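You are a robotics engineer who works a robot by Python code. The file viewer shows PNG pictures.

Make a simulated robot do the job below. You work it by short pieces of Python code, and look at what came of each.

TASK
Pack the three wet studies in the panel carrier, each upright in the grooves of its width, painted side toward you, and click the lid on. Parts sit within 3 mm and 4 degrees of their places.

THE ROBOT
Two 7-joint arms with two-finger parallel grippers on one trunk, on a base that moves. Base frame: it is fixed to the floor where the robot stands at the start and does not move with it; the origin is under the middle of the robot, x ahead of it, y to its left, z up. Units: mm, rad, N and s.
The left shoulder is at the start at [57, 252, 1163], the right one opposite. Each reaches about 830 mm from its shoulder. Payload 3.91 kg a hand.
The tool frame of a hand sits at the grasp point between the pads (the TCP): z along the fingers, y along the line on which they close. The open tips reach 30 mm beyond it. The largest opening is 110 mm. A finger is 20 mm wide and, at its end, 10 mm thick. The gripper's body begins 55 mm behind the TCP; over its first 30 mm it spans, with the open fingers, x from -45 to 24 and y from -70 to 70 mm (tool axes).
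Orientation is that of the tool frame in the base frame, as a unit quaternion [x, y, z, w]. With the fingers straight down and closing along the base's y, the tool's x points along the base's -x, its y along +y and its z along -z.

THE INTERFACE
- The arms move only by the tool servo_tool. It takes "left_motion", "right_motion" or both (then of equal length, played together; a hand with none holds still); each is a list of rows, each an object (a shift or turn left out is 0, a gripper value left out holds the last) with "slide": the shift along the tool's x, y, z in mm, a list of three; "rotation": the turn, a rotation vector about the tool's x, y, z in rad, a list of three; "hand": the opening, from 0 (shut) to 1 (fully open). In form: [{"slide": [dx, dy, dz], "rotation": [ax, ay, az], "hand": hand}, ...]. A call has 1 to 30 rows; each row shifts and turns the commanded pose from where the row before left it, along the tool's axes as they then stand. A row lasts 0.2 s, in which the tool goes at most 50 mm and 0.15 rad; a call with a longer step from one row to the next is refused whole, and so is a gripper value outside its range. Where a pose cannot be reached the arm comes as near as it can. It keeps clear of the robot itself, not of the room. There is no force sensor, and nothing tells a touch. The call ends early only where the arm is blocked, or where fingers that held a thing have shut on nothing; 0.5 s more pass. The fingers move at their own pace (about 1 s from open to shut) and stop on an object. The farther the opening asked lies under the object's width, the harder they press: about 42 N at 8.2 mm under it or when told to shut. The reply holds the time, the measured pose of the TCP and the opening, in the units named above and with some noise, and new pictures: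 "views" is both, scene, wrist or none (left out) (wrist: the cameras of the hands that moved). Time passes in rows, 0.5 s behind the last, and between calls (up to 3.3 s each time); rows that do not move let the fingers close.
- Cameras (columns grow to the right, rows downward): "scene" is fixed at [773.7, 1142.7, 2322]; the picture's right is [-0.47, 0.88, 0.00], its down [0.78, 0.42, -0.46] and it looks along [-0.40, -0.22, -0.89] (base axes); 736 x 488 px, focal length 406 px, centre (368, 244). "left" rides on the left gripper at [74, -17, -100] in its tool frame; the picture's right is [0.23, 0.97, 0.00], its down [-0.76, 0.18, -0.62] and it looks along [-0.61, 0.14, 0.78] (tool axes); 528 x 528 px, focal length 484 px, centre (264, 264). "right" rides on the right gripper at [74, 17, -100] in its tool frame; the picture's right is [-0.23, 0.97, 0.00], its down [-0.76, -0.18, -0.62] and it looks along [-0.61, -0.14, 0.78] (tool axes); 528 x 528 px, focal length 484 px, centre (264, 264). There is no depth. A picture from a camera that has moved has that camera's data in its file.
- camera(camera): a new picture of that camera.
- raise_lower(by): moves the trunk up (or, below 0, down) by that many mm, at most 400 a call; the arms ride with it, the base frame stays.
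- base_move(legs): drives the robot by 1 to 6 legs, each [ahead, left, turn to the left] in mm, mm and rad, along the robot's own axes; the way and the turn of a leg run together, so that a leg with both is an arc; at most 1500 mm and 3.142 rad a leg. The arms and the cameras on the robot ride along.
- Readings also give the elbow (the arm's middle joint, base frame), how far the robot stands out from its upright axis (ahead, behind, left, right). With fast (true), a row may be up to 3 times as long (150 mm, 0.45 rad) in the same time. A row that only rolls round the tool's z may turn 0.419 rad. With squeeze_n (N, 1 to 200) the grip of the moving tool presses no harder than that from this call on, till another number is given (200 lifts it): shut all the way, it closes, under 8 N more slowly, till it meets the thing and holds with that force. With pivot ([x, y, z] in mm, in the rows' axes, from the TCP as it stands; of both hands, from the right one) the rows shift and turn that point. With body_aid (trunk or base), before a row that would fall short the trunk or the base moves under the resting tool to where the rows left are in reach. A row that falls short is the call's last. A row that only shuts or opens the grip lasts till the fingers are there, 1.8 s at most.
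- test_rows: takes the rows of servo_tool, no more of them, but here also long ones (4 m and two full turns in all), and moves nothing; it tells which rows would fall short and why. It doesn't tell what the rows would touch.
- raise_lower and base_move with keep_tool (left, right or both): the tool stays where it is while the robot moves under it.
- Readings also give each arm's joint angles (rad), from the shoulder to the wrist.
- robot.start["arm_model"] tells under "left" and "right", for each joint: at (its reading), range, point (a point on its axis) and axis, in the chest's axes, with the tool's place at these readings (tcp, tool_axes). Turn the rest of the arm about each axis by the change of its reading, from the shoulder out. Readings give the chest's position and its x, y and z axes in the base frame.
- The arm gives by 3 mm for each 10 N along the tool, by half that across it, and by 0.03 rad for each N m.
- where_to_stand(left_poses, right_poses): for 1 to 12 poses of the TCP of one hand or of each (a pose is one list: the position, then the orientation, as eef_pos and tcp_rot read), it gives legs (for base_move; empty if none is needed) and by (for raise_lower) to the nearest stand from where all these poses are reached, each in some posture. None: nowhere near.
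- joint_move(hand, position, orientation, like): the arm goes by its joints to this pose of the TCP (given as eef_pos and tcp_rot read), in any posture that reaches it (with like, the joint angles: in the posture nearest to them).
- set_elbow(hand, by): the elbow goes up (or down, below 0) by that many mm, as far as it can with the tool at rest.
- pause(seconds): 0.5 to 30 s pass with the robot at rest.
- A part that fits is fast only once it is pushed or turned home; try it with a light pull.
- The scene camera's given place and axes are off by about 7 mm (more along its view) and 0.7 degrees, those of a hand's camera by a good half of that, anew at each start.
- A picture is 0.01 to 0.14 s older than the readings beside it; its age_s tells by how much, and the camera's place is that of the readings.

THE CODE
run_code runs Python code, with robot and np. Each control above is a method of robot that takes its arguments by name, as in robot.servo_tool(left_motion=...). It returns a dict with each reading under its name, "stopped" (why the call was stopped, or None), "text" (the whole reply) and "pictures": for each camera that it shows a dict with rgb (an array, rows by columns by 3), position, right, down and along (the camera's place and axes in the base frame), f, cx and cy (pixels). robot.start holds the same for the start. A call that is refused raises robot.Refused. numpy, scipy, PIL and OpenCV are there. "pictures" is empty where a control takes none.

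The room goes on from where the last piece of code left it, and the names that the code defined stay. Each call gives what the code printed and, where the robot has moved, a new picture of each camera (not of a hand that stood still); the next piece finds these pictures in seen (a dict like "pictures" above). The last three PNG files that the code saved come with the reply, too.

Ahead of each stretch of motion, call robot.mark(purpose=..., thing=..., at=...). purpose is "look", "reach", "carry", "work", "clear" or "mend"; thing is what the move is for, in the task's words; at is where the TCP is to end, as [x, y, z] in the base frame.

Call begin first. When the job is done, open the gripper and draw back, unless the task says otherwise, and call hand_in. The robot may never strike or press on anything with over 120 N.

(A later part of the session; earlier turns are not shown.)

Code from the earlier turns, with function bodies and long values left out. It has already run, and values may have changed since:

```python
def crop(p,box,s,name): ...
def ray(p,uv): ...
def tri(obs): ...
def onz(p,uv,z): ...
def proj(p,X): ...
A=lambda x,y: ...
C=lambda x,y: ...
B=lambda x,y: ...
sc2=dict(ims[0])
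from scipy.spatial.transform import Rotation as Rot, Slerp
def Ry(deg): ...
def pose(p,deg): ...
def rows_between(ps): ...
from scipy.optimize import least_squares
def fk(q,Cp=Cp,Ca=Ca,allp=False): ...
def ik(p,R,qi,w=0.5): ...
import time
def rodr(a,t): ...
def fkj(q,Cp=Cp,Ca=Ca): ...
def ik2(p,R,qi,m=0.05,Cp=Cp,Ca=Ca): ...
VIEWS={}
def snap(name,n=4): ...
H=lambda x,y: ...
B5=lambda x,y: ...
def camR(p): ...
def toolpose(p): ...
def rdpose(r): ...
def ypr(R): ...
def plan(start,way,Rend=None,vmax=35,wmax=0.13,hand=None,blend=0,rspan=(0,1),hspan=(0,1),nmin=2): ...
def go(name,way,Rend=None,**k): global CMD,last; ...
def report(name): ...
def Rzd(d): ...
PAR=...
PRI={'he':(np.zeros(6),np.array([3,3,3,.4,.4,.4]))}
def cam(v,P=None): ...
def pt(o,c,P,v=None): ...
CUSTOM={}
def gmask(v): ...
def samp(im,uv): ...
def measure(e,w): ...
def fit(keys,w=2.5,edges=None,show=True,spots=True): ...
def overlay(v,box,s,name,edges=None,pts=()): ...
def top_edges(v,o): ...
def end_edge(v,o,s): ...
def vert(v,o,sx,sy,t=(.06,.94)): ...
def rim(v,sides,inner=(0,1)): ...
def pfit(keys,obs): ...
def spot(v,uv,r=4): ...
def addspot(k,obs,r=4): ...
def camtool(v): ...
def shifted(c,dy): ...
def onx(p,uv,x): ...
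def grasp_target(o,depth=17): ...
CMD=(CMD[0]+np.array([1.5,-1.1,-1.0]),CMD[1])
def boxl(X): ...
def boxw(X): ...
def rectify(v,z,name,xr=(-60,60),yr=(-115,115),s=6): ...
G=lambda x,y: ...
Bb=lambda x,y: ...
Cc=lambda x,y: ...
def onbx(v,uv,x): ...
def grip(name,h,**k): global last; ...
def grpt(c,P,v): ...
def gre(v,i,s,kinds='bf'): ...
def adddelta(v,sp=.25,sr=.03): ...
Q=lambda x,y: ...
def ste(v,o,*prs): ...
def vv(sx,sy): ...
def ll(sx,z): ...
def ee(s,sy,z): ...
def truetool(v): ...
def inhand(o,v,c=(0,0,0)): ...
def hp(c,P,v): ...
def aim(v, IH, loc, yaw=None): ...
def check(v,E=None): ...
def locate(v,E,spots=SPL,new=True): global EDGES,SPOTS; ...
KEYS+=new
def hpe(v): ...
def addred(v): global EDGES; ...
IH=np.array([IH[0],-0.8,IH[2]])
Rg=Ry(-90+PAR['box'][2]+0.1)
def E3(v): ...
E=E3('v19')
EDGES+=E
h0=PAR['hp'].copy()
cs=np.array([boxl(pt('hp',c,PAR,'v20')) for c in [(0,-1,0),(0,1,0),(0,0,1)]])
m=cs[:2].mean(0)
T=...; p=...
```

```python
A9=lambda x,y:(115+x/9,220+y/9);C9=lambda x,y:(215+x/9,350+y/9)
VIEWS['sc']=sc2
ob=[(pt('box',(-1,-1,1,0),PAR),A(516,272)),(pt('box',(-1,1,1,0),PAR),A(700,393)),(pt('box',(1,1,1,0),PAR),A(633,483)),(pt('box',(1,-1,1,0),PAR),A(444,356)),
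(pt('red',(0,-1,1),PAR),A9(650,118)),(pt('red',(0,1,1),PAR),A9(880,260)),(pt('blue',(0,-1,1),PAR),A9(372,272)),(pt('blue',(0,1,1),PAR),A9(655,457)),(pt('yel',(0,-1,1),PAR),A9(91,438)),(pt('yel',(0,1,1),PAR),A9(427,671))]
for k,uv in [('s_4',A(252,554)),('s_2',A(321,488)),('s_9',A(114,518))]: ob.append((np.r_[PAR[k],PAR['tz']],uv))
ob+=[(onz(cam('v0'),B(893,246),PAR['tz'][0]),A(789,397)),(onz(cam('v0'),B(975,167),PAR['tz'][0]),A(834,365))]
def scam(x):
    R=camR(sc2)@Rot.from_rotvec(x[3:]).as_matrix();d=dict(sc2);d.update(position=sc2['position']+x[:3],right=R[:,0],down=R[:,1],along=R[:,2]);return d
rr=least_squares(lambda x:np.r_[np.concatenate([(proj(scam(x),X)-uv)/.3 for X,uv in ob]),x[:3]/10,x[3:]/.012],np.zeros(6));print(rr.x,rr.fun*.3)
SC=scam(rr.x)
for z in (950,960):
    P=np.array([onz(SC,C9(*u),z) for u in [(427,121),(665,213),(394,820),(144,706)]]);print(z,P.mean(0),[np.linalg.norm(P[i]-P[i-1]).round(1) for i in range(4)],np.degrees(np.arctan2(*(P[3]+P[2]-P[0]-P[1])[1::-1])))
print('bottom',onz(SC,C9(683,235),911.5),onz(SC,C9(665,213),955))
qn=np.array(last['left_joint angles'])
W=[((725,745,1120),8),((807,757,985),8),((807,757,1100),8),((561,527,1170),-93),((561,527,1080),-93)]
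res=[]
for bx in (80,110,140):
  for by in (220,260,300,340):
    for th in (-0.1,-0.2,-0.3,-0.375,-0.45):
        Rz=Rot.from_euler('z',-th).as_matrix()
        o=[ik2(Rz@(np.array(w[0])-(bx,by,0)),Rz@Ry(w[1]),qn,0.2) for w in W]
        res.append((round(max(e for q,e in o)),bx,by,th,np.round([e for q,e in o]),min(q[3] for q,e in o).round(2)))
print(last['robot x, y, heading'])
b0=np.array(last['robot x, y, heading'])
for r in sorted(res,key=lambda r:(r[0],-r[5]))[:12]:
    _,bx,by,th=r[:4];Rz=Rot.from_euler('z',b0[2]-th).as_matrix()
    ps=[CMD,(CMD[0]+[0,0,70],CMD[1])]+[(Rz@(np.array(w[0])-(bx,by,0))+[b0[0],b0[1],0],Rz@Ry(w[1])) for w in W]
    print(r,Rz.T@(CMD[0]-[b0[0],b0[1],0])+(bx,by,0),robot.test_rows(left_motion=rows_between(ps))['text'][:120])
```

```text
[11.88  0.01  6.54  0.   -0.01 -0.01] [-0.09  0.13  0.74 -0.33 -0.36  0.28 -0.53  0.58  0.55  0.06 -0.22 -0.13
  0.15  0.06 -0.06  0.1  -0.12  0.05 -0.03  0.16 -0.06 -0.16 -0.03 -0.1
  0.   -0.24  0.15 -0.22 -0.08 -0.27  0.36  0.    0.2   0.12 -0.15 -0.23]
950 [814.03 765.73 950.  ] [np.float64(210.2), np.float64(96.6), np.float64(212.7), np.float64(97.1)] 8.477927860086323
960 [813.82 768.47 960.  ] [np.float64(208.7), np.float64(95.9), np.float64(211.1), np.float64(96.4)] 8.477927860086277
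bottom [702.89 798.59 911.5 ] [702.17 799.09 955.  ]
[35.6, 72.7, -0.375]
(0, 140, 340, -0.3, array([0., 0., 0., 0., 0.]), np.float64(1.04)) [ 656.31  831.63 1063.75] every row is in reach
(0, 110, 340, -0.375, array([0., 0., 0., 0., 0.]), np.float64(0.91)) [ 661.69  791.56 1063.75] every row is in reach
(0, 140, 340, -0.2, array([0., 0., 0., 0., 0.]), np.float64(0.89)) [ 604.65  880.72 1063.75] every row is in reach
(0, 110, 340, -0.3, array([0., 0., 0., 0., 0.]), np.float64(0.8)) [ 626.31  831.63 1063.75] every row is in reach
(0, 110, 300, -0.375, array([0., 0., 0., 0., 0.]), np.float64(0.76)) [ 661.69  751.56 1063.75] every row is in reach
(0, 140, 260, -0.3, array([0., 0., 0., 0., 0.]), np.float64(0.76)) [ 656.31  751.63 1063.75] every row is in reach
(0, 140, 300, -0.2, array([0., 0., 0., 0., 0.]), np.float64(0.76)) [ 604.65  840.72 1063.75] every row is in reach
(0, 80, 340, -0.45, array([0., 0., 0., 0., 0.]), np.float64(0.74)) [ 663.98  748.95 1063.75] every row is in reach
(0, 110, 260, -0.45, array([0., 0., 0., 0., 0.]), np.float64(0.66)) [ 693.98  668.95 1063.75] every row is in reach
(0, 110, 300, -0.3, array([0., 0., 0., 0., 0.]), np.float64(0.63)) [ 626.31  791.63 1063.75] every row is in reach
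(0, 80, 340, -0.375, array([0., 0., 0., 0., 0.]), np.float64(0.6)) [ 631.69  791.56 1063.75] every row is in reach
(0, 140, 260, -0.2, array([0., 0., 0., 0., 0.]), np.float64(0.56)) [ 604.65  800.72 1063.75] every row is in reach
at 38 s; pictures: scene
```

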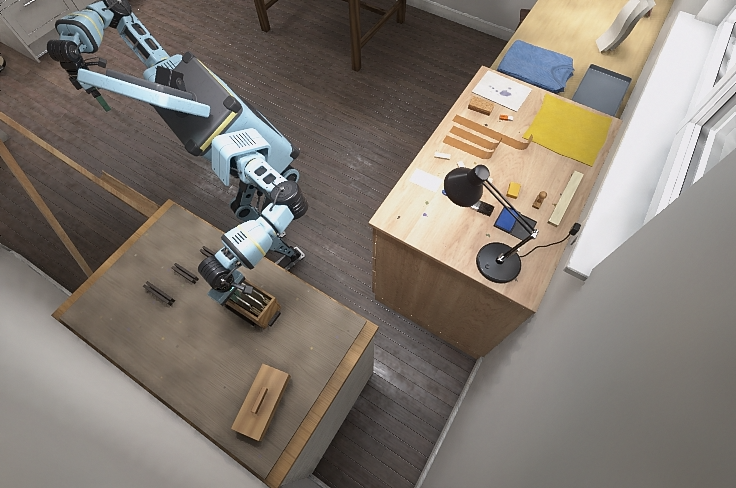

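```python
robot.mark(purpose='clear',thing='red study (120 mm)',at=[float(v) for v in CMD[0]+[10,45,90]])
p=grip('v22',0.12)
p=go('v23',[CMD[0]+[0,0,55],CMD[0]+[10,45,92]],Ry(-58),blend=22,vmax=25,rspan=(.36,1),hand=0.45,hspan=(.5,1))
crop(p,(0,0,528,400),2,'a.png')
robot.mark(purpose='reach',thing='lid',at=[814,767,990])
b0=np.array(last['robot x, y, heading']);d=Rot.from_euler('z',-b0[2]).apply([120-b0[0],305-b0[1],0])
last=robot.base_move(legs=[[float(d[0]),float(d[1]),0]]);print(last['text'])
p=report('v24')
```

```text
v22 t 38.6 stopped None width 12.9 q [0.792, 1.92, -0.449, 1.639, 1.892, -1.496, -1.339]
 cmd [ 587.29  524.26 1063.75] [-93.06   0.     0.  ]
 cam [ 587.68  526.63 1062.38] [-93.26   0.06   0.09]
 rd  [ 586.2  527.9 1063.1] [-93.24   0.08  -0.08]
v23 t 41.1 stopped None width 50.0 q [0.602, 2.044, -0.234, 1.346, 2.035, -1.644, -0.949]
 cmd [ 597.29  569.26 1155.75] [-58.   0.  -0.]
 cam [ 597.78  571.46 1155.44] [-58.19  -0.16  -0.23]
 rd  [ 596.4  571.2 1156.3] [-58.15  -0.21  -0.14]
t: 50.1
left_eef_pos: [658.9, 737.7, 1156.2]
left_tcp_rot: [0.487, 0.873, -0.001, 0.0]
left_width: 50.0
left_joint angles: [0.604, 2.042, -0.236, 1.347, 2.033, -1.642, -0.949]
left_elbow: [351.1, 730.9, 1311.7]
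right_eef_pos: [279.4, -175.2, 1228.0]
right_tcp_rot: [0.187, 0.982, 0.0, 0.0]
right_width: 109.8
right_joint angles: [0.394, 2.187, 0.599, 2.086, -0.766, 1.665, -2.382]
right_elbow: [-9.7, -266.8, 1368.2]
trunk travel left (down, up): [-424.0, 91.0]
robot x, y, heading: [97.1, 242.3, -0.375]
stands out: [396.0, 281.0, 728.0, 595.0]
chest position: [131.2, 226.2, 1171.6]
chest axes: [[0.8484, -0.3343, -0.4105], [0.3667, 0.9304, 0.0], [0.3819, -0.1505, 0.9119]]
stopped in leg 1: the robot was blocked; the commanded pose is now the measured one
v24 t 50.1 stopped stopped in leg 1: the robot was blocked; the commanded pose is now the measured one width 50.0 q [0.604, 2.042, -0.236, 1.347, 2.033, -1.642, -0.949]
 cmd [ 597.29  569.26 1155.75] [-58.   0.  -0.]
 cam [ 659.82  736.93 1155.28] [-58.46  -0.2   -0.25]
 rd  [ 658.9  737.7 1156.2] [-58.31  -0.06  -0.1 ]
at 50 s; pictures: scene, right, left, a.png
```

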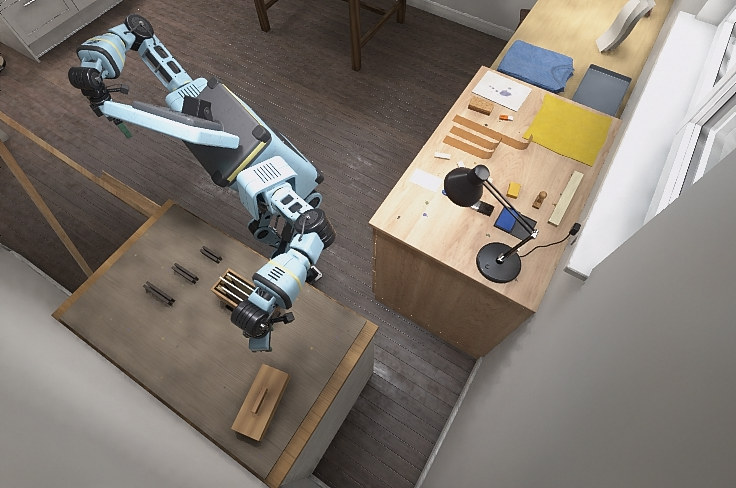

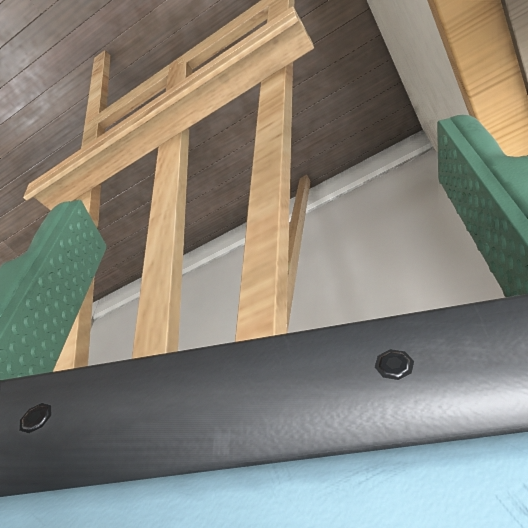

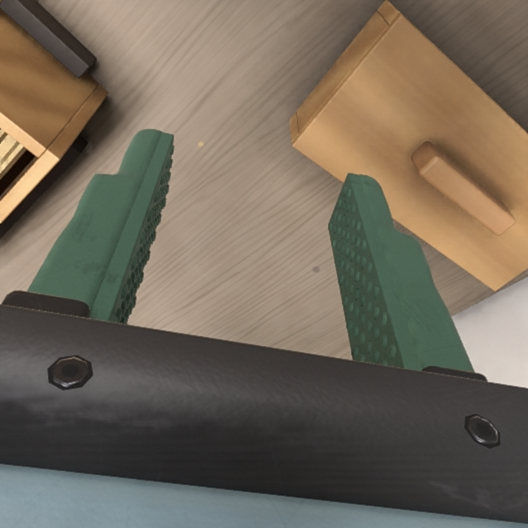

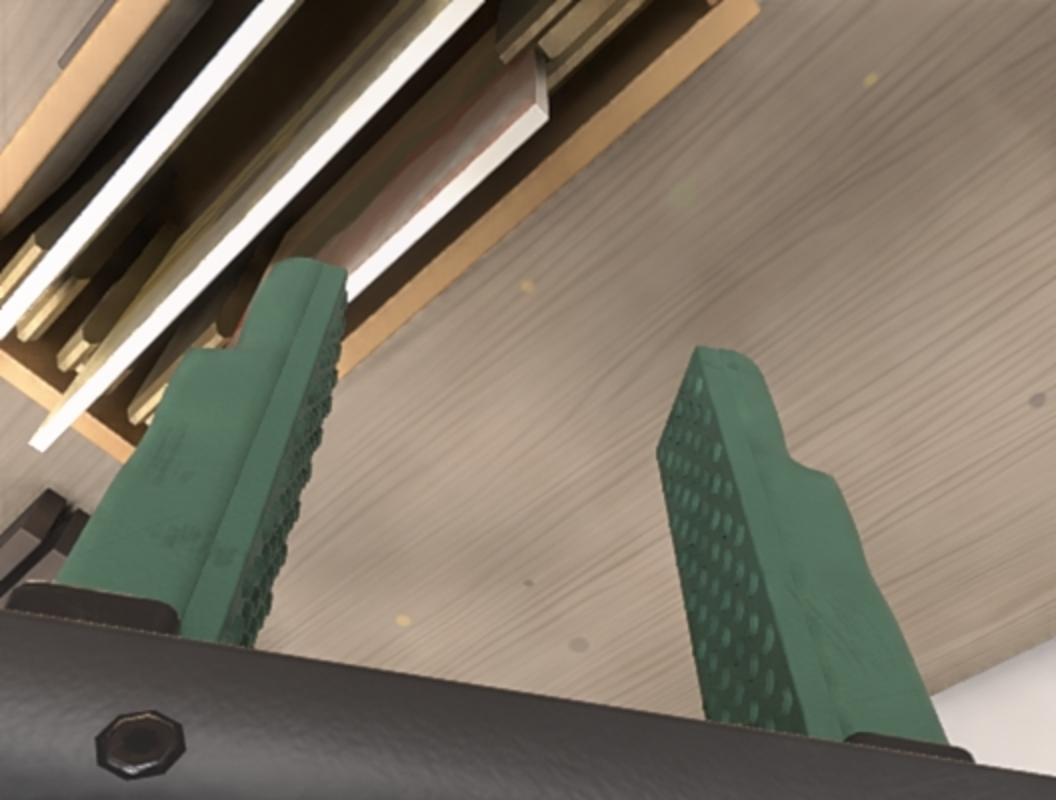

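```python
ims=[robot.camera(camera='scene')['pictures']['scene'] for i in range(6)]
sc3=dict(ims[0]);sc3['rgb']=np.mean([i['rgb'] for i in ims],0)
crop(sc3,(210,130,400,340),5,'a.png')
df=dict(sc3);df['rgb']=np.clip(np.abs(sc3['rgb']-sc2['rgb'])*4,0,255);crop(df,(0,0,736,488),2,'b.png')
CMD=toolpose(VIEWS['v24'])
W=[((730,752,1120),8.5),((814,767,1040),8.5),((814,767,985),8.5),((805,762,1040),8.5),((740,700,1130),-20),((561,527,1150),-93),((561,527,1080),-93)]
ps=[CMD]+[(np.array(w[0]),Ry(w[1])) for w in W]
print(robot.test_rows(left_motion=rows_between(ps))['text'])
b0=np.array(last['robot x, y, heading']);Rz=Rot.from_euler('z',-b0[2]).as_matrix();q=np.array(last['left_joint angles'])
for w in W:
    q,e=ik2(Rz@(np.array(w[0])-(b0[0],b0[1],0)),Rz@Ry(w[1]),q,0.1);print(q,e)
print(robot.where_to_stand(left_poses=[pose(*w) for w in W])['text'])
```

```text
left hand would fall short: row 2, 3, 4 (row 2: the arm is stretched; short by 20.0 mm and 0.0 rad; another posture of the arm reaches the last pose; with body_aid the robot looks for a place from which the rows are in reach)
[ 0.06  2.16 -0.14  1.01  2.33 -1.46 -0.01] 0.005956796287471624
[-0.66  2.19  0.25  0.45  2.51 -1.46 -0.21] 14.408658786576227
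[-0.79  2.19  0.24  0.45  2.6  -1.37 -0.23] 11.607943524464236
[-0.65  2.21  0.16  0.45  2.59 -1.46 -0.23] 5.748114376605238
[ 0.05  2.22 -0.08  1.11  2.34 -1.44 -0.39] 0.0028885010906969763
[ 0.71  2.16 -0.08  2.1   2.18 -1.49 -0.85] 0.0019673520080372383
[ 0.68  2.09 -0.21  2.2   2.03 -1.35 -0.79] 0.0004607938548222042
legs: [[-75.0, 150.0, 0.0], [0.0, 0.0, -0.524]]
by: 0.0
at 50 s; pictures: scene, a.png, b.png
```

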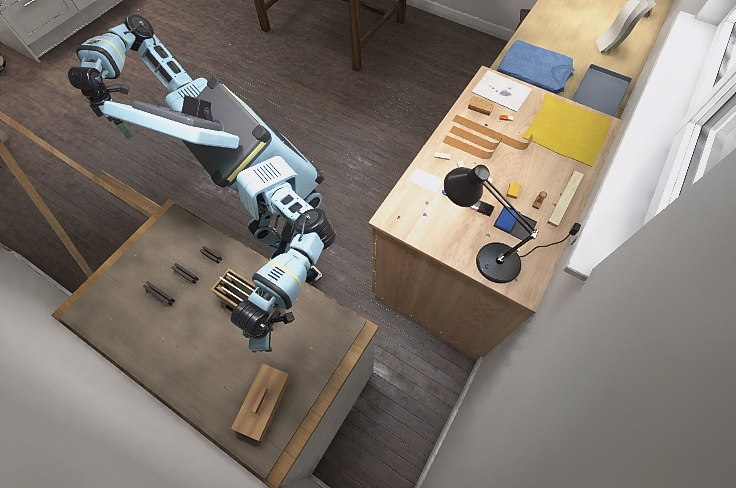

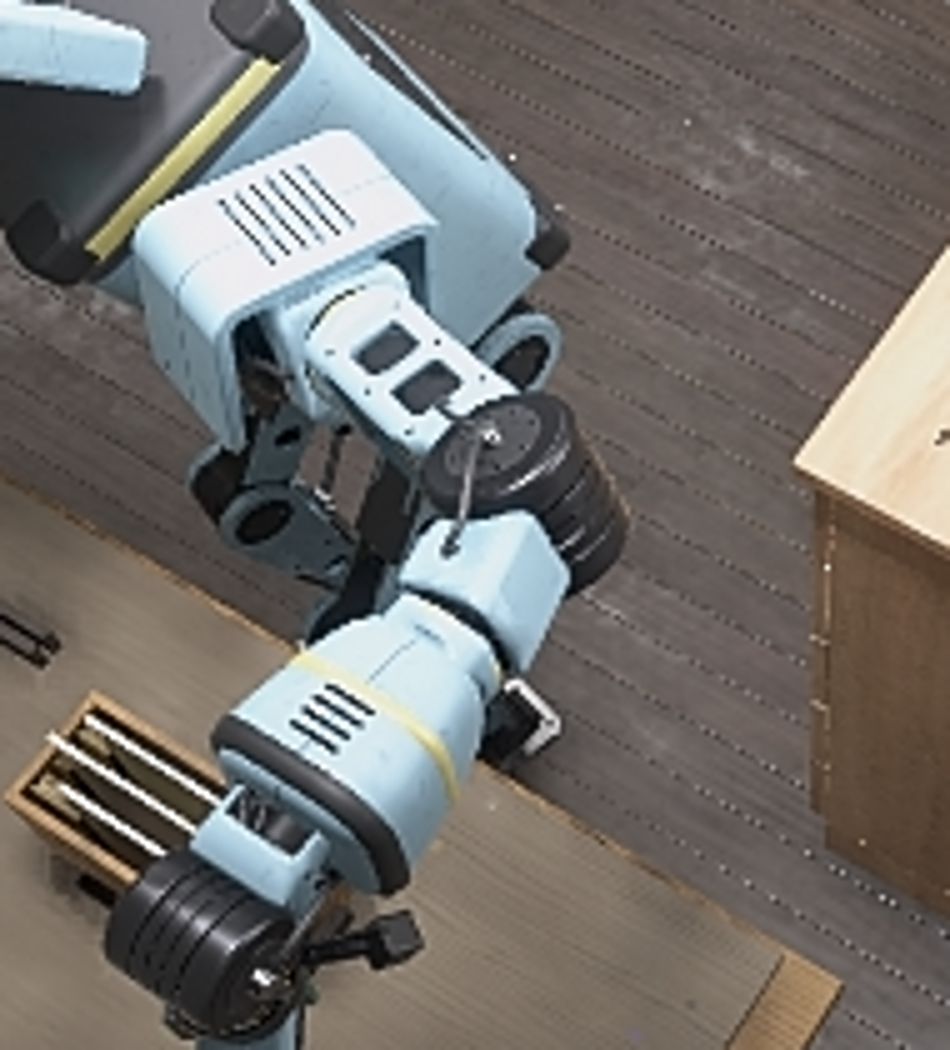

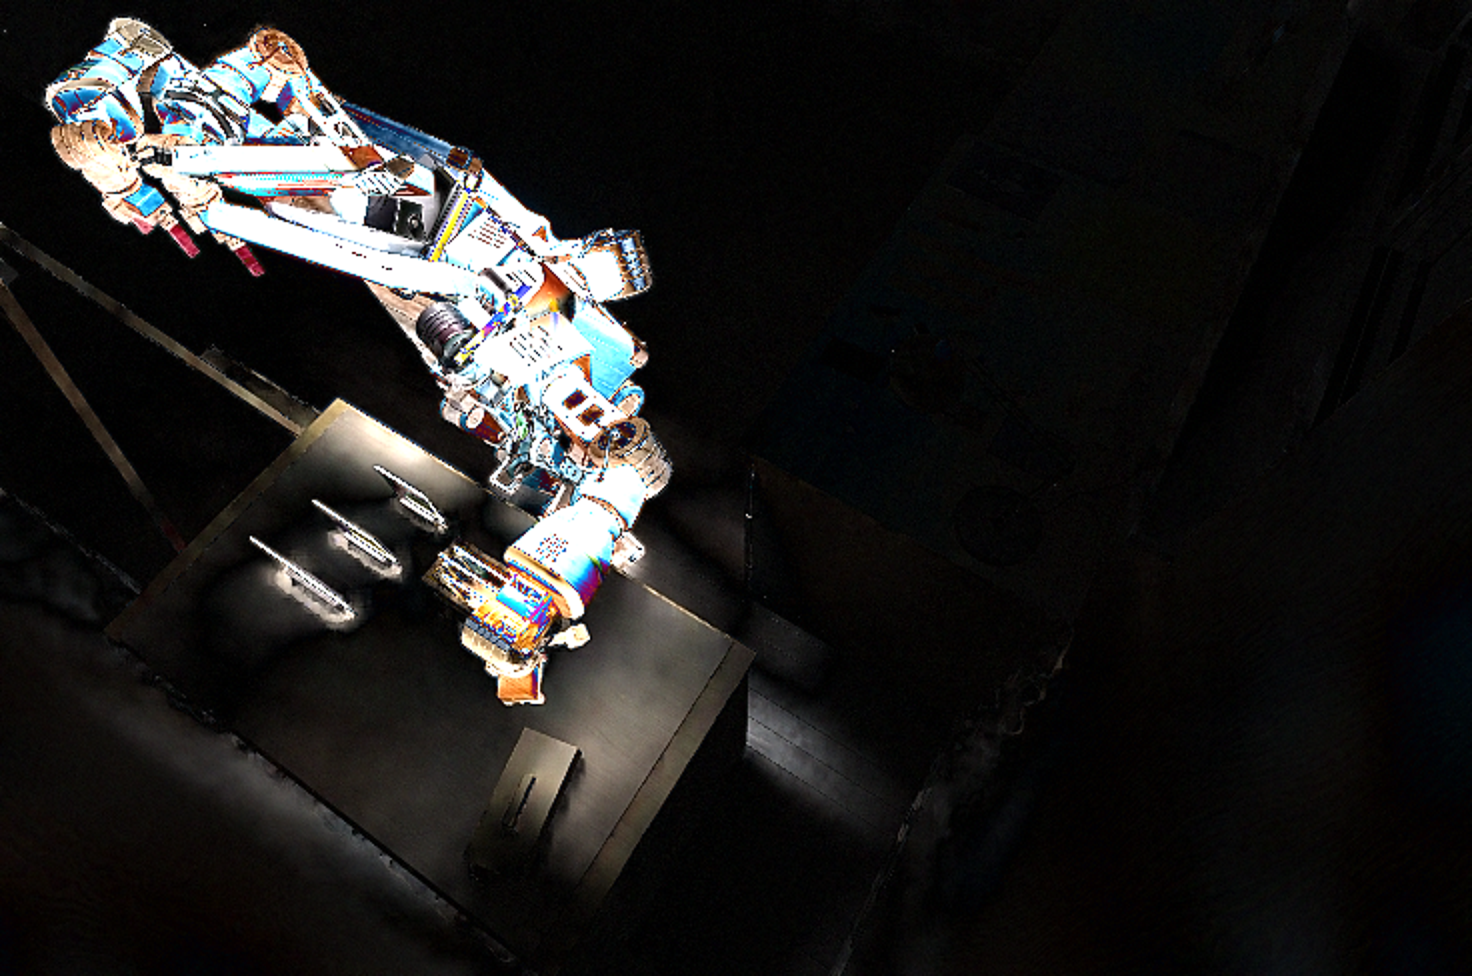

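```python
def Rt_(yaw,tilt): return Ry(yaw)@Rot.from_euler('y',-tilt,degrees=True).as_matrix()
print(Rt_(0,12)[:,2])
for tl in (8,10,12):
    W=[((715,750,1110),8.5),((810,767,1040),8.5),((814,767,985),8.5),((810,765,1030),8.5),((740,700,1130),-20),((561,527,1150),-93),((561,527,1080),-93)]
    ps=[CMD]+[(np.array(w[0]),Rt_(w[1],tl)) for w in W]
    print(tl,robot.test_rows(left_motion=rows_between(ps))['text'])
crop(VIEWS['v24'],(270,0,528,310),4,'a.png');crop(VIEWS['v24'],(0,0,220,250),4,'b.png')
```

```text
[ 0.21  0.   -0.98]
8 every row is in reach
10 every row is in reach
12 every row is in reach
at 50 s; pictures: scene, a.png, b.png
```

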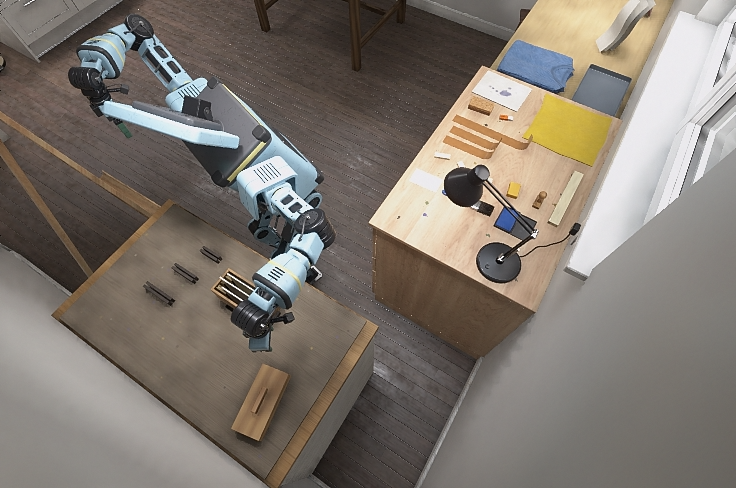

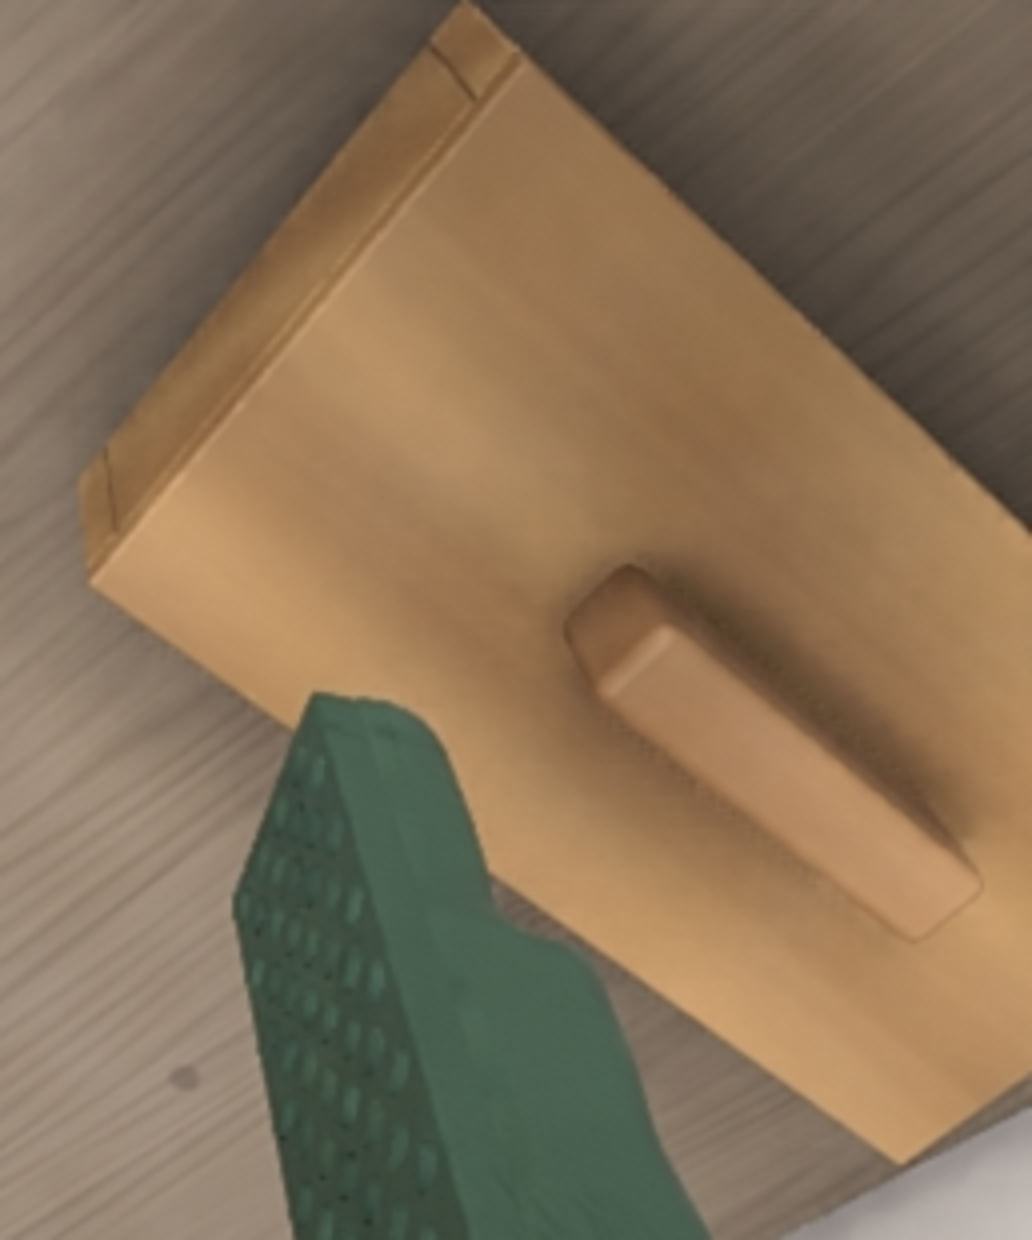

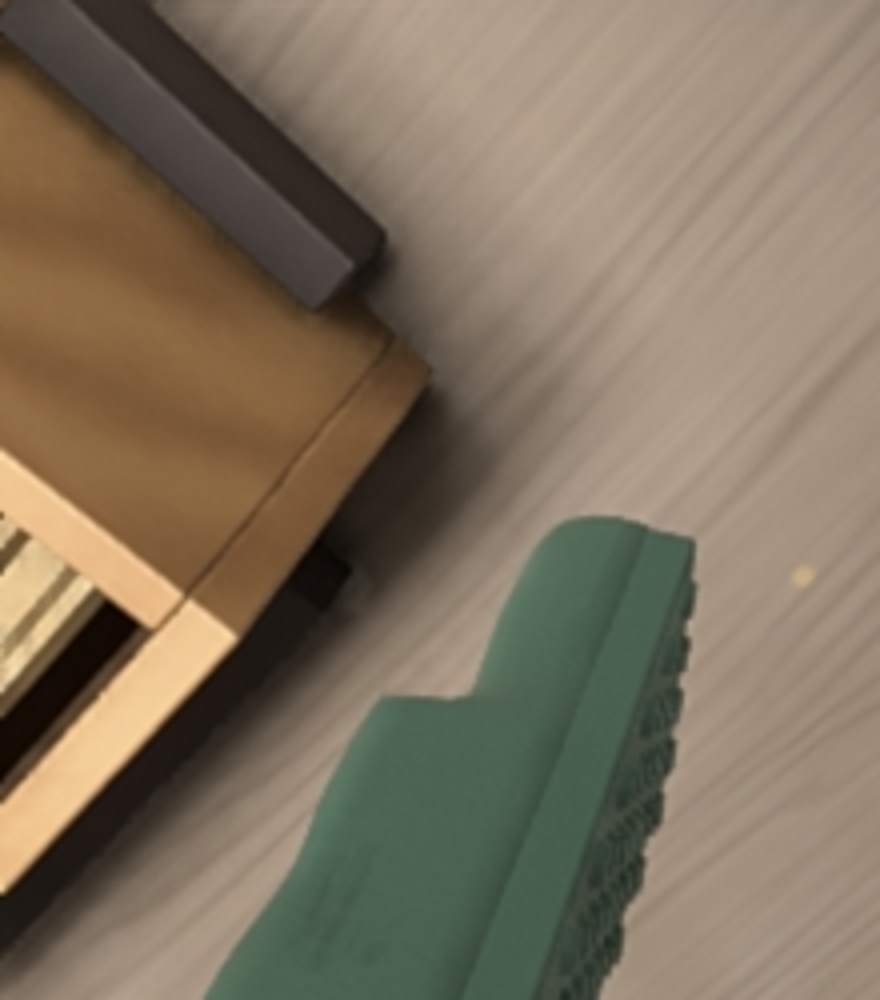

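```python
PAR['lid']=np.array([814,767,8.5,957,95.3,209.5,912]);PAR['hd']=np.array([40,8,25.])
def lidpt(c,P,v):
    q=P['lid'];return Rzd(q[2])@np.array([c[0]*q[5]/2,c[1]*q[4]/2,0])+[q[0],q[1],q[3] if c[2] else q[6]]
def hdpt(c,P,v):
    q=P['lid'];h=P['hd'];return Rzd(q[2])@(np.array(c)*h)+q[[0,1,3]]
CUSTOM['lid']=lidpt;CUSTOM['hd']=hdpt
robot.mark(purpose='reach',thing='lid',at=[810,766,992])
p=go('v25',[(704,750,1085)],Rt_(8.5,10))
def lide(v): return [(v,'lid',(-1,-1,1),(1,-1,1)),(v,'lid',(-1,1,1),(1,1,1)),(v,'lid',(-1,-1,1),(-1,1,1)),(v,'lid',(1,-1,1),(1,1,1)),(v,'lid',(-1,-1,0),(-1,1,0))]
overlay('v25',(0,0,528,400),2,'a.png',edges=lide('v25'))
```

```text
v25 t 53.0 stopped None width 50.0 q [0.522, 2.039, -0.382, 1.386, 2.049, -1.248, 0.199]
 cmd [ 704.  750. 1085.] [  8.5 -10.    0. ]
 cam [ 704.68  751.33 1084.23] [ 8.87 -9.98 -0.02]
 rd  [ 702.4  750.8 1083.7] [ 8.98 -9.9   0.03]
at 53 s; pictures: scene, left, a.png
```

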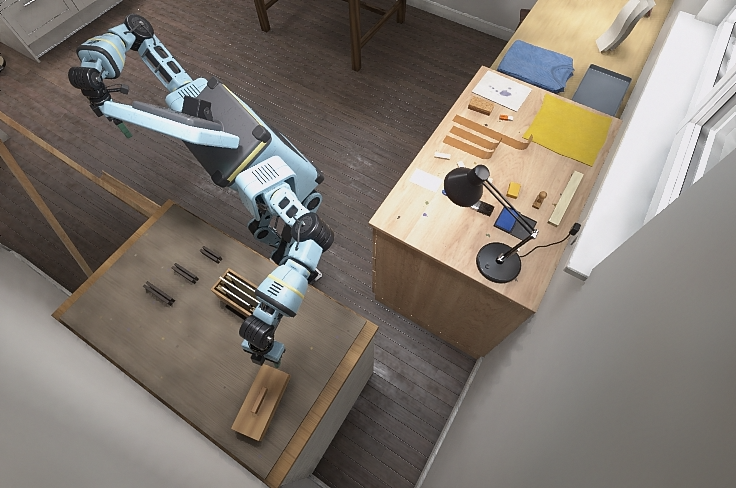

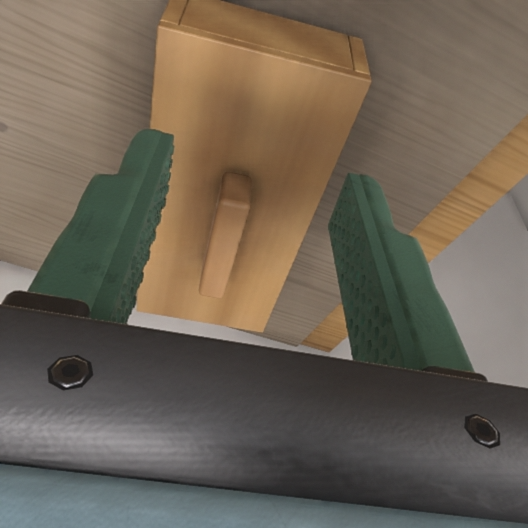

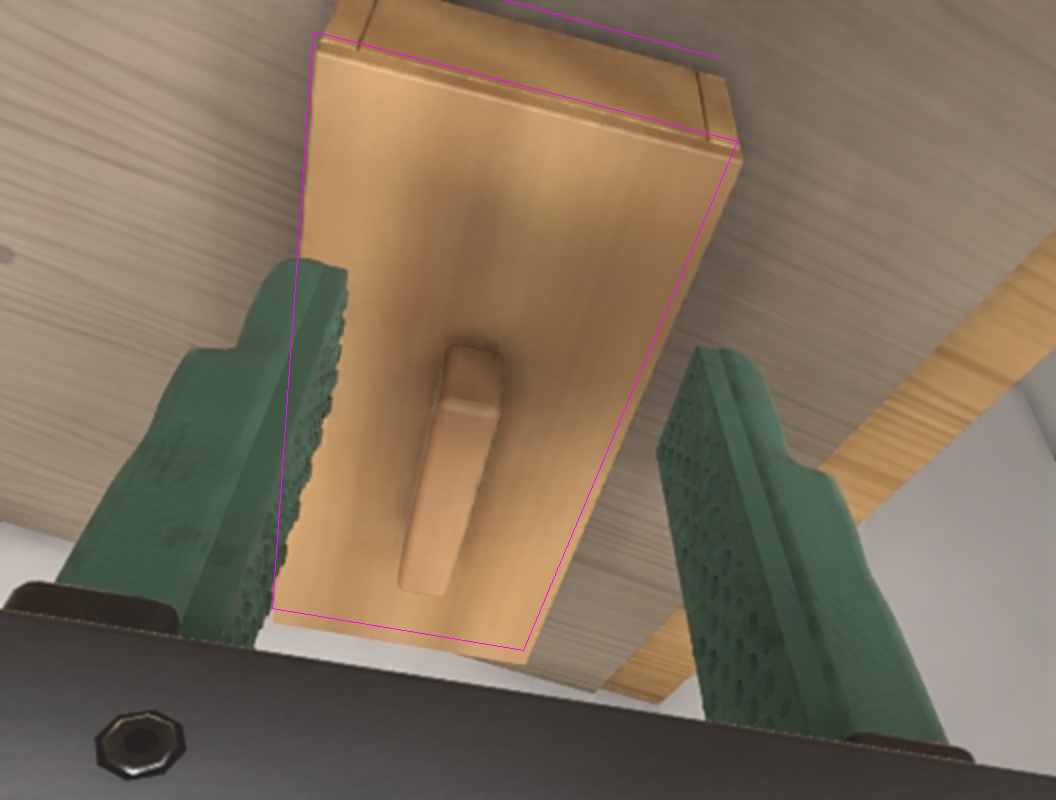

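```python
D=lambda x,y:(270+x/4,y/4)
for v in ('v23','v24','v25'): adddelta(v,.9,.08)
obs=[('v24','lid',(-1,1,1),D(520,53)),('v24','lid',(-1,-1,1),D(88,582)),('v24','lid',(1,-1,1),D(903,1166)),('v24','lid',(-1,-1,0),D(79,482)),('v24','lid',(-1,1,0),D(466,0)),
('v25','lid',(-1,1,1),H(743,162)),('v25','lid',(-1,-1,1),H(315,51)),('v25','lid',(1,-1,1),H(273,620)),('v25','lid',(1,1,1),H(526,665)),('v25','lid',(-1,1,0),H(724,77)),
('v24','box',(1,1,1,0),(236/4,637/4)),('v24','box',(1,1,0,0),(431/4,370/4)),
('v24','hd',(-1,1,1),D(667,622)),('v24','hd',(-1,-1,1),D(598,695)),('v24','hd',(1,-1,1),D(915,945)),('v24','hd',(1,1,1),D(985,883)),('v24','hd',(-1,1,0),D(630,560)),
('v25','hd',(-1,1,1),H(501,410)),('v25','hd',(-1,-1,1),H(438,400)),('v25','hd',(1,1,1),H(444,598)),('v25','hd',(1,-1,1),H(397,590)),('v25','hd',(-1,-1,0),H(445,342))]
pfit(['lid','hd','d_v24','d_v25'],obs)
EL=lide('v24')+lide('v25')+rim('v24','fl',(0,))+[('v24','box',(1,1,1,0),(1,1,0,0)),('v24','box',(1,1,0,0),(-1,1,0,0),(.02,.13))]
EL+=[('v24','lid',(-1,-1,1),(-1,-1,0),(.2,.8)),('v25','lid',(-1,1,1),(-1,1,0),(.2,.8))]
E23=rim('v23','f',(0,))+rim('v23','n',(0,))+[('v23','box',(-1,-1,1,0),(1,-1,1,0),(.66,.8))]
fit(['d_v23'],4,E23,show=False,spots=False)
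addspot('s_7',[('v23',H(527,287))],6);addspot('s_2',[('v23',H(403,621))],5);addspot('s_6',[('v23',H(529,583))],4)
addspot('s_20',[('v23',H(871,79)),('v24',(200.7,144.2))],5);addspot('s_21',[('v23',H(1037,400)),('v24',D(185,1078))],6)
EDGES+=EL+E23;KEYS+=['lid','s_20','s_21']
K2=['lid','d_v23','d_v24','d_v25','s_20','s_21']
fit(K2,1.5,EL+E23)
t0=time.time();fit(KEYS,1.5,show=False);print(time.time()-t0)
for k in ['he','box','tz']+K2: print(k,PAR[k])
overlay('v25',(130,0,400,350),3,'a.png');overlay('v24',(270,0,528,310),3,'b.png')
print('red top end',boxl(onz(cam('v23'),H(542,112),PAR['box'][3]+33.5)))
ct=camtool('v2');PAR['d_tmp']=np.zeros(6);VIEWS['tmp']=VIEWS['v2'];ct=camtool('tmp');print(ct['position'])
for uv in [H(886,386),H(678,343),H(832,488),H(640,450),H(127,222),H(367,274)]: print(onz(ct,uv,28))
```

```text
[ 1.   1.7  0.   0.6  0.4 -0.4 -0.2 -0.4 -0.6 -0.4 -0.1 -0.3 -0.2  0.
 -0.2  1.4 -0.5  0.2  0.3  0.6 -0.2 -0.1  0.7 -0.4  0.7  0.4 -1.   0.2
 -0.5 -0.2  1.1  0.3 -0.7 -1.4 -1.3  1.2  0.7  0.   0.4 -0.8 -0.1 -1.1
  1.9 -1.5]
lid [816.94 769.76   8.42 959.16  96.5  212.04 915.81]
hd [39.49  7.58 24.88]
d_v24 [ 0.82 -0.39 -0.14  0.04  0.04  0.02]
d_v25 [ 0.97 -0.7   0.1   0.01  0.01  0.02]
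lid [818.66 769.39   8.25 955.9   97.95 214.48 911.59] +- [2.6  0.37 0.08 3.55 1.25 2.68 4.16]
d_v23 [ 0.42  0.18  0.36  0.01 -0.02 -0.01] +- [0.41 0.3  0.22 0.05 0.06 0.05]
d_v24 [ 0.27 -0.55 -0.46  0.04  0.04  0.03] +- [0.5  0.37 0.58 0.06 0.07 0.06]
d_v25 [ 0.34 -0.68 -0.57  0.19 -0.    0.09] +- [0.72 0.87 0.56 0.1  0.07 0.11]
   ('v8', 's_7', array([475.02, 129.59])) 2 mean -0.54 sd 0.27
24.352193355560303
he [ 2.14  2.69  2.42  0.08  0.12 -0.1 ]
box [ 562.05  527.09   -3.21 1016.77   95.54  209.59    7.52  912.5 ]
tz [912.88]
lid [818.78 769.38   8.22 957.43  97.76 214.09 913.26]
d_v23 [ 0.5   0.49  0.41 -0.   -0.01 -0.03]
d_v24 [ 0.26 -0.23 -0.4   0.01  0.07 -0.  ]
d_v25 [ 0.02 -0.23 -0.34  0.14 -0.01  0.06]
s_20 [686.62 645.  ]
s_21 [840.09 626.07]
red top end [24.68 60.84 33.5 ]
[ 70.97 -14.36 -99.78]
[11.38 55.33 28.  ]
[11.01 22.42 28.  ]
[-8.17 55.38 28.  ]
[-8.24 22.64 28.  ]
[ 11.16 -55.68  28.  ]
[ 11.2  -23.26  28.  ]
at 53 s; pictures: a.png, b.png
```

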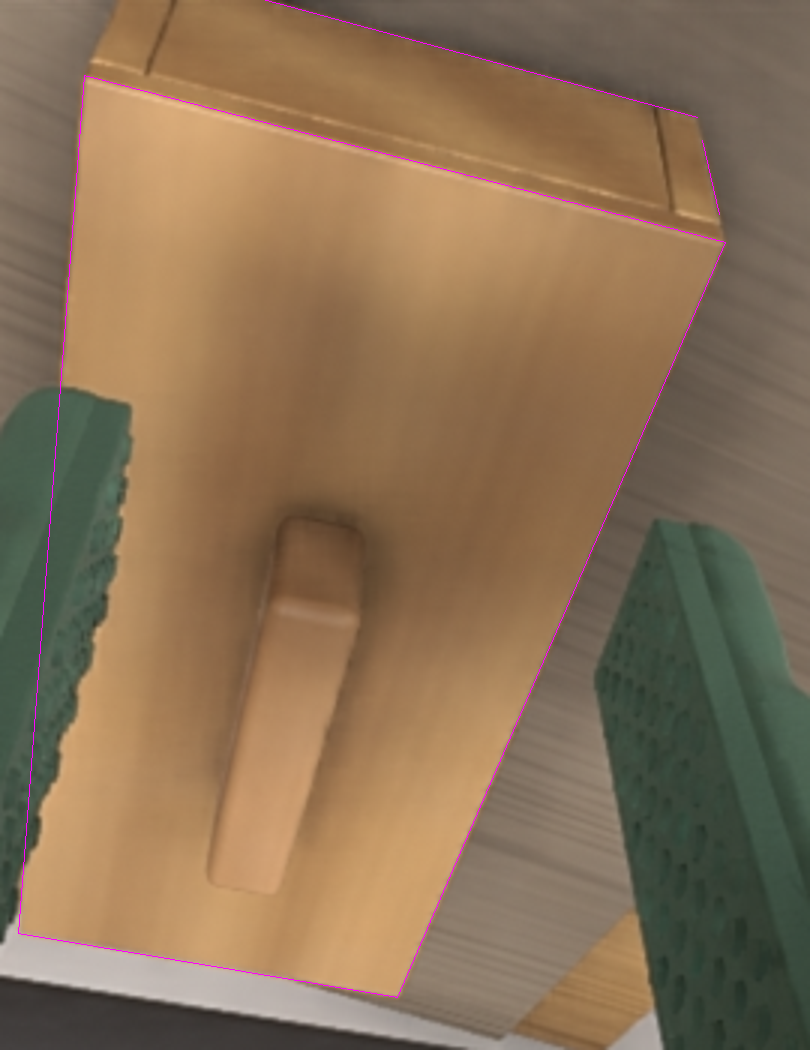

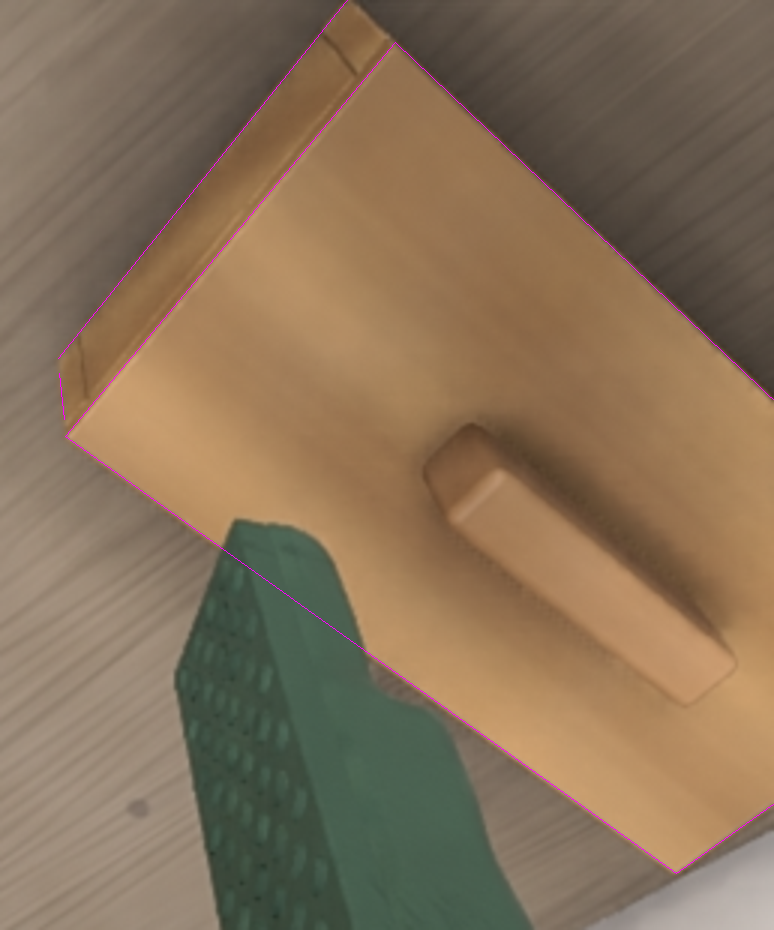

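```python
PRI['lid']=(np.array([815,769,8.3,960,95.6,209.6,917]),np.array([99,99,9,99,.4,.4,99]))
fit(K2,1.5,EL+E23)
pfit(['hd'],[o for o in obs if o[1]=='hd'])
FC=np.array([1.4,-0.3,28.])
Rl=Rt_(PAR['lid'][2]-.25,10)
T=np.r_[PAR['lid'][:2],PAR['lid'][3]+5.0]+Rzd(8.3)@np.array([1.5,0,0])-Rl@FC;print(T,truetool('v25')[0],ypr(truetool('v25')[1]))
T=T+[0,-0.8,0]
p=go('v26',[T+[-14,-2,50],T],Rl,blend=28,vmax=26,hand=0.38)
if p: overlay('v26',(0,0,528,400),2,'a.png',edges=lide('v26'))
```

```text
lid [814.49 769.58   8.21 963.17  95.69 209.67 919.97] +- [0.43 0.34 0.08 0.75 0.22 0.38 0.92]
d_v23 [ 0.55  0.46  0.45 -0.   -0.02 -0.04] +- [0.42 0.3  0.21 0.05 0.06 0.05]
d_v24 [ 0.07 -0.28  0.02  0.02  0.08  0.  ] +- [0.53 0.35 0.51 0.06 0.08 0.06]
d_v25 [ 0.98  0.73 -1.    0.09  0.02  0.08] +- [0.49 0.59 0.41 0.09 0.07 0.1 ]
   ('v8', 's_7', array([475.02, 129.59])) 2 mean -0.63 sd 0.30
   ('v10', 's_18', array([379.88, 143.4 ])) 2 mean 0.10 sd 0.62
[ 1.   0.3 -0.7  0.1 -0.7 -0.   1.   0.5 -0.5 -1.6 -1.   1.1  1.1 -0.
  0.5 -0.9 -0.  -1.2  2.3 -1.7]
hd [38.98  7.49 24.86]
[812.48 769.61 995.98] [ 703.91  752.17 1085.26] [ 8.82 -9.88  0.03]
v26 t 55.1 stopped None width 41.7 q [-0.572, 2.07, 0.316, 0.693, 2.342, -1.185, -0.12]
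 cmd [812.48 768.81 995.98] [  7.96 -10.     0.  ]
 cam [813.08 769.18 996.84] [ 8.31 -9.89  0.17]
 rd  [811.4 769.6 996.8] [ 8.39 -9.67  0.1 ]
at 55 s; pictures: scene, left, a.png
```

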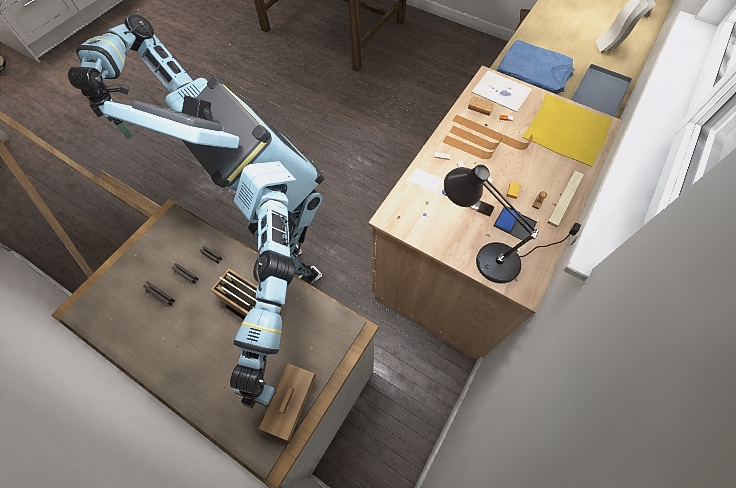

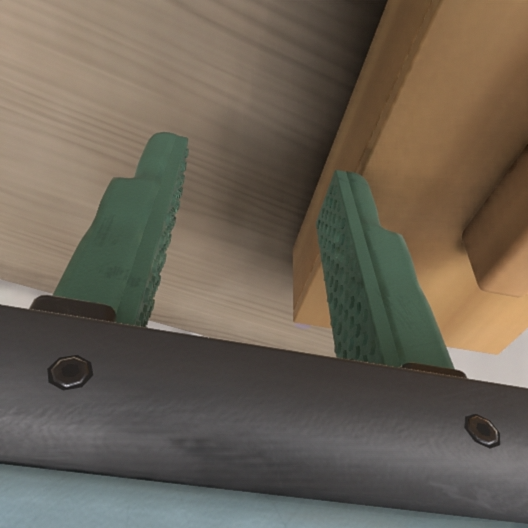

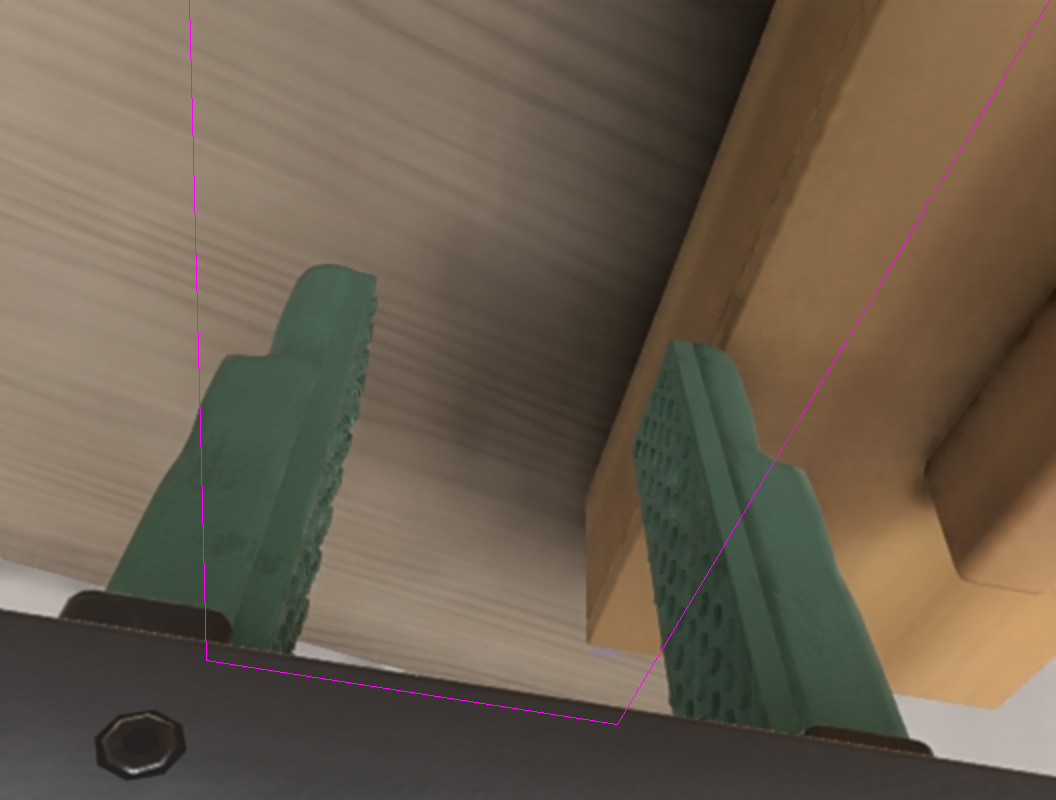

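```python
ims=[robot.camera(camera='scene')['pictures']['scene'] for i in range(6)]
sc4=dict(ims[0]);sc4['rgb']=np.mean([i['rgb'] for i in ims],0)
crop(sc4,(130,230,390,470),4,'a.png')
LID0=PAR['lid'].copy()
EDGES=[e for e in EDGES if e[1]!='lid'];KEYS.remove('lid')
c=cam('v26')
a,b=onz(c,H(586,643),963.2),onz(c,H(997,709),963.2);print(a,b,np.linalg.norm(a-b),onz(c,H(882,0),963.2))
PAR['lid'][:2]=(a+b)[:2]/2-104.8*Rzd(8.2)[:2,0]
PRI['lid']=(np.r_[PAR['lid'][:2],8.2,963.2,95.6,209.6,920],np.array([99,99,9,1,.3,.3,1]))
def lide2(v): return [(v,'lid',(-1,-1,1),(1,-1,1)),(v,'lid',(-1,1,1),(1,1,1),(.8,.98)),(v,'lid',(1,-1,1),(1,1,1)),(v,'lid',(-1,-1,0),(1,-1,0)),(v,'lid',(1,-1,1),(1,-1,0))]
pfit(['lid'],[('v26','lid',(1,-1,1),H(586,643)),('v26','lid',(1,1,1),H(997,709)),('v26','lid',(1,-1,0),H(586,497))])
fit(['lid'],2.5,lide2('v26'),spots=False)
print(PAR['lid']-LID0)
overlay('v26',(0,0,528,400),2,'b.png',edges=lide2('v26')+[('v26','hd',(-1,-1,0),(1,-1,0)),('v26','hd',(1,-1,1),(1,1,1))])
print([proj(SC,pt('lid',c,PAR)) for c in [(-1,-1,1),(-1,1,1),(1,1,1),(1,-1,1)]])
p=snap('v26b');print(np.abs(p['rgb']-VIEWS['v26']['rgb']).mean())
```

```text
[884.   811.54 963.2 ] [869.19 906.7  963.2 ] 96.30946508288021 [754.85 790.91 963.2 ]
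[ 0.3  0.2 -0.2 -0.2 -0.1 -0.1]
lid [772.69 842.39   9.01 963.51  95.69 209.6  920.38]
lid [773.24 842.48   9.07 963.54  95.57 209.6  919.53] +- [0.49 0.33 0.06 0.35 0.27 0.3  0.56]
[-41.25  72.9    0.85   0.37  -0.12  -0.07  -0.44]
[array([287.56, 363.26]), array([314.27, 373.46]), array([286.76, 440.78]), array([258.43, 429.02])]
3.0974009747092133
at 55 s; pictures: a.png, b.png
```

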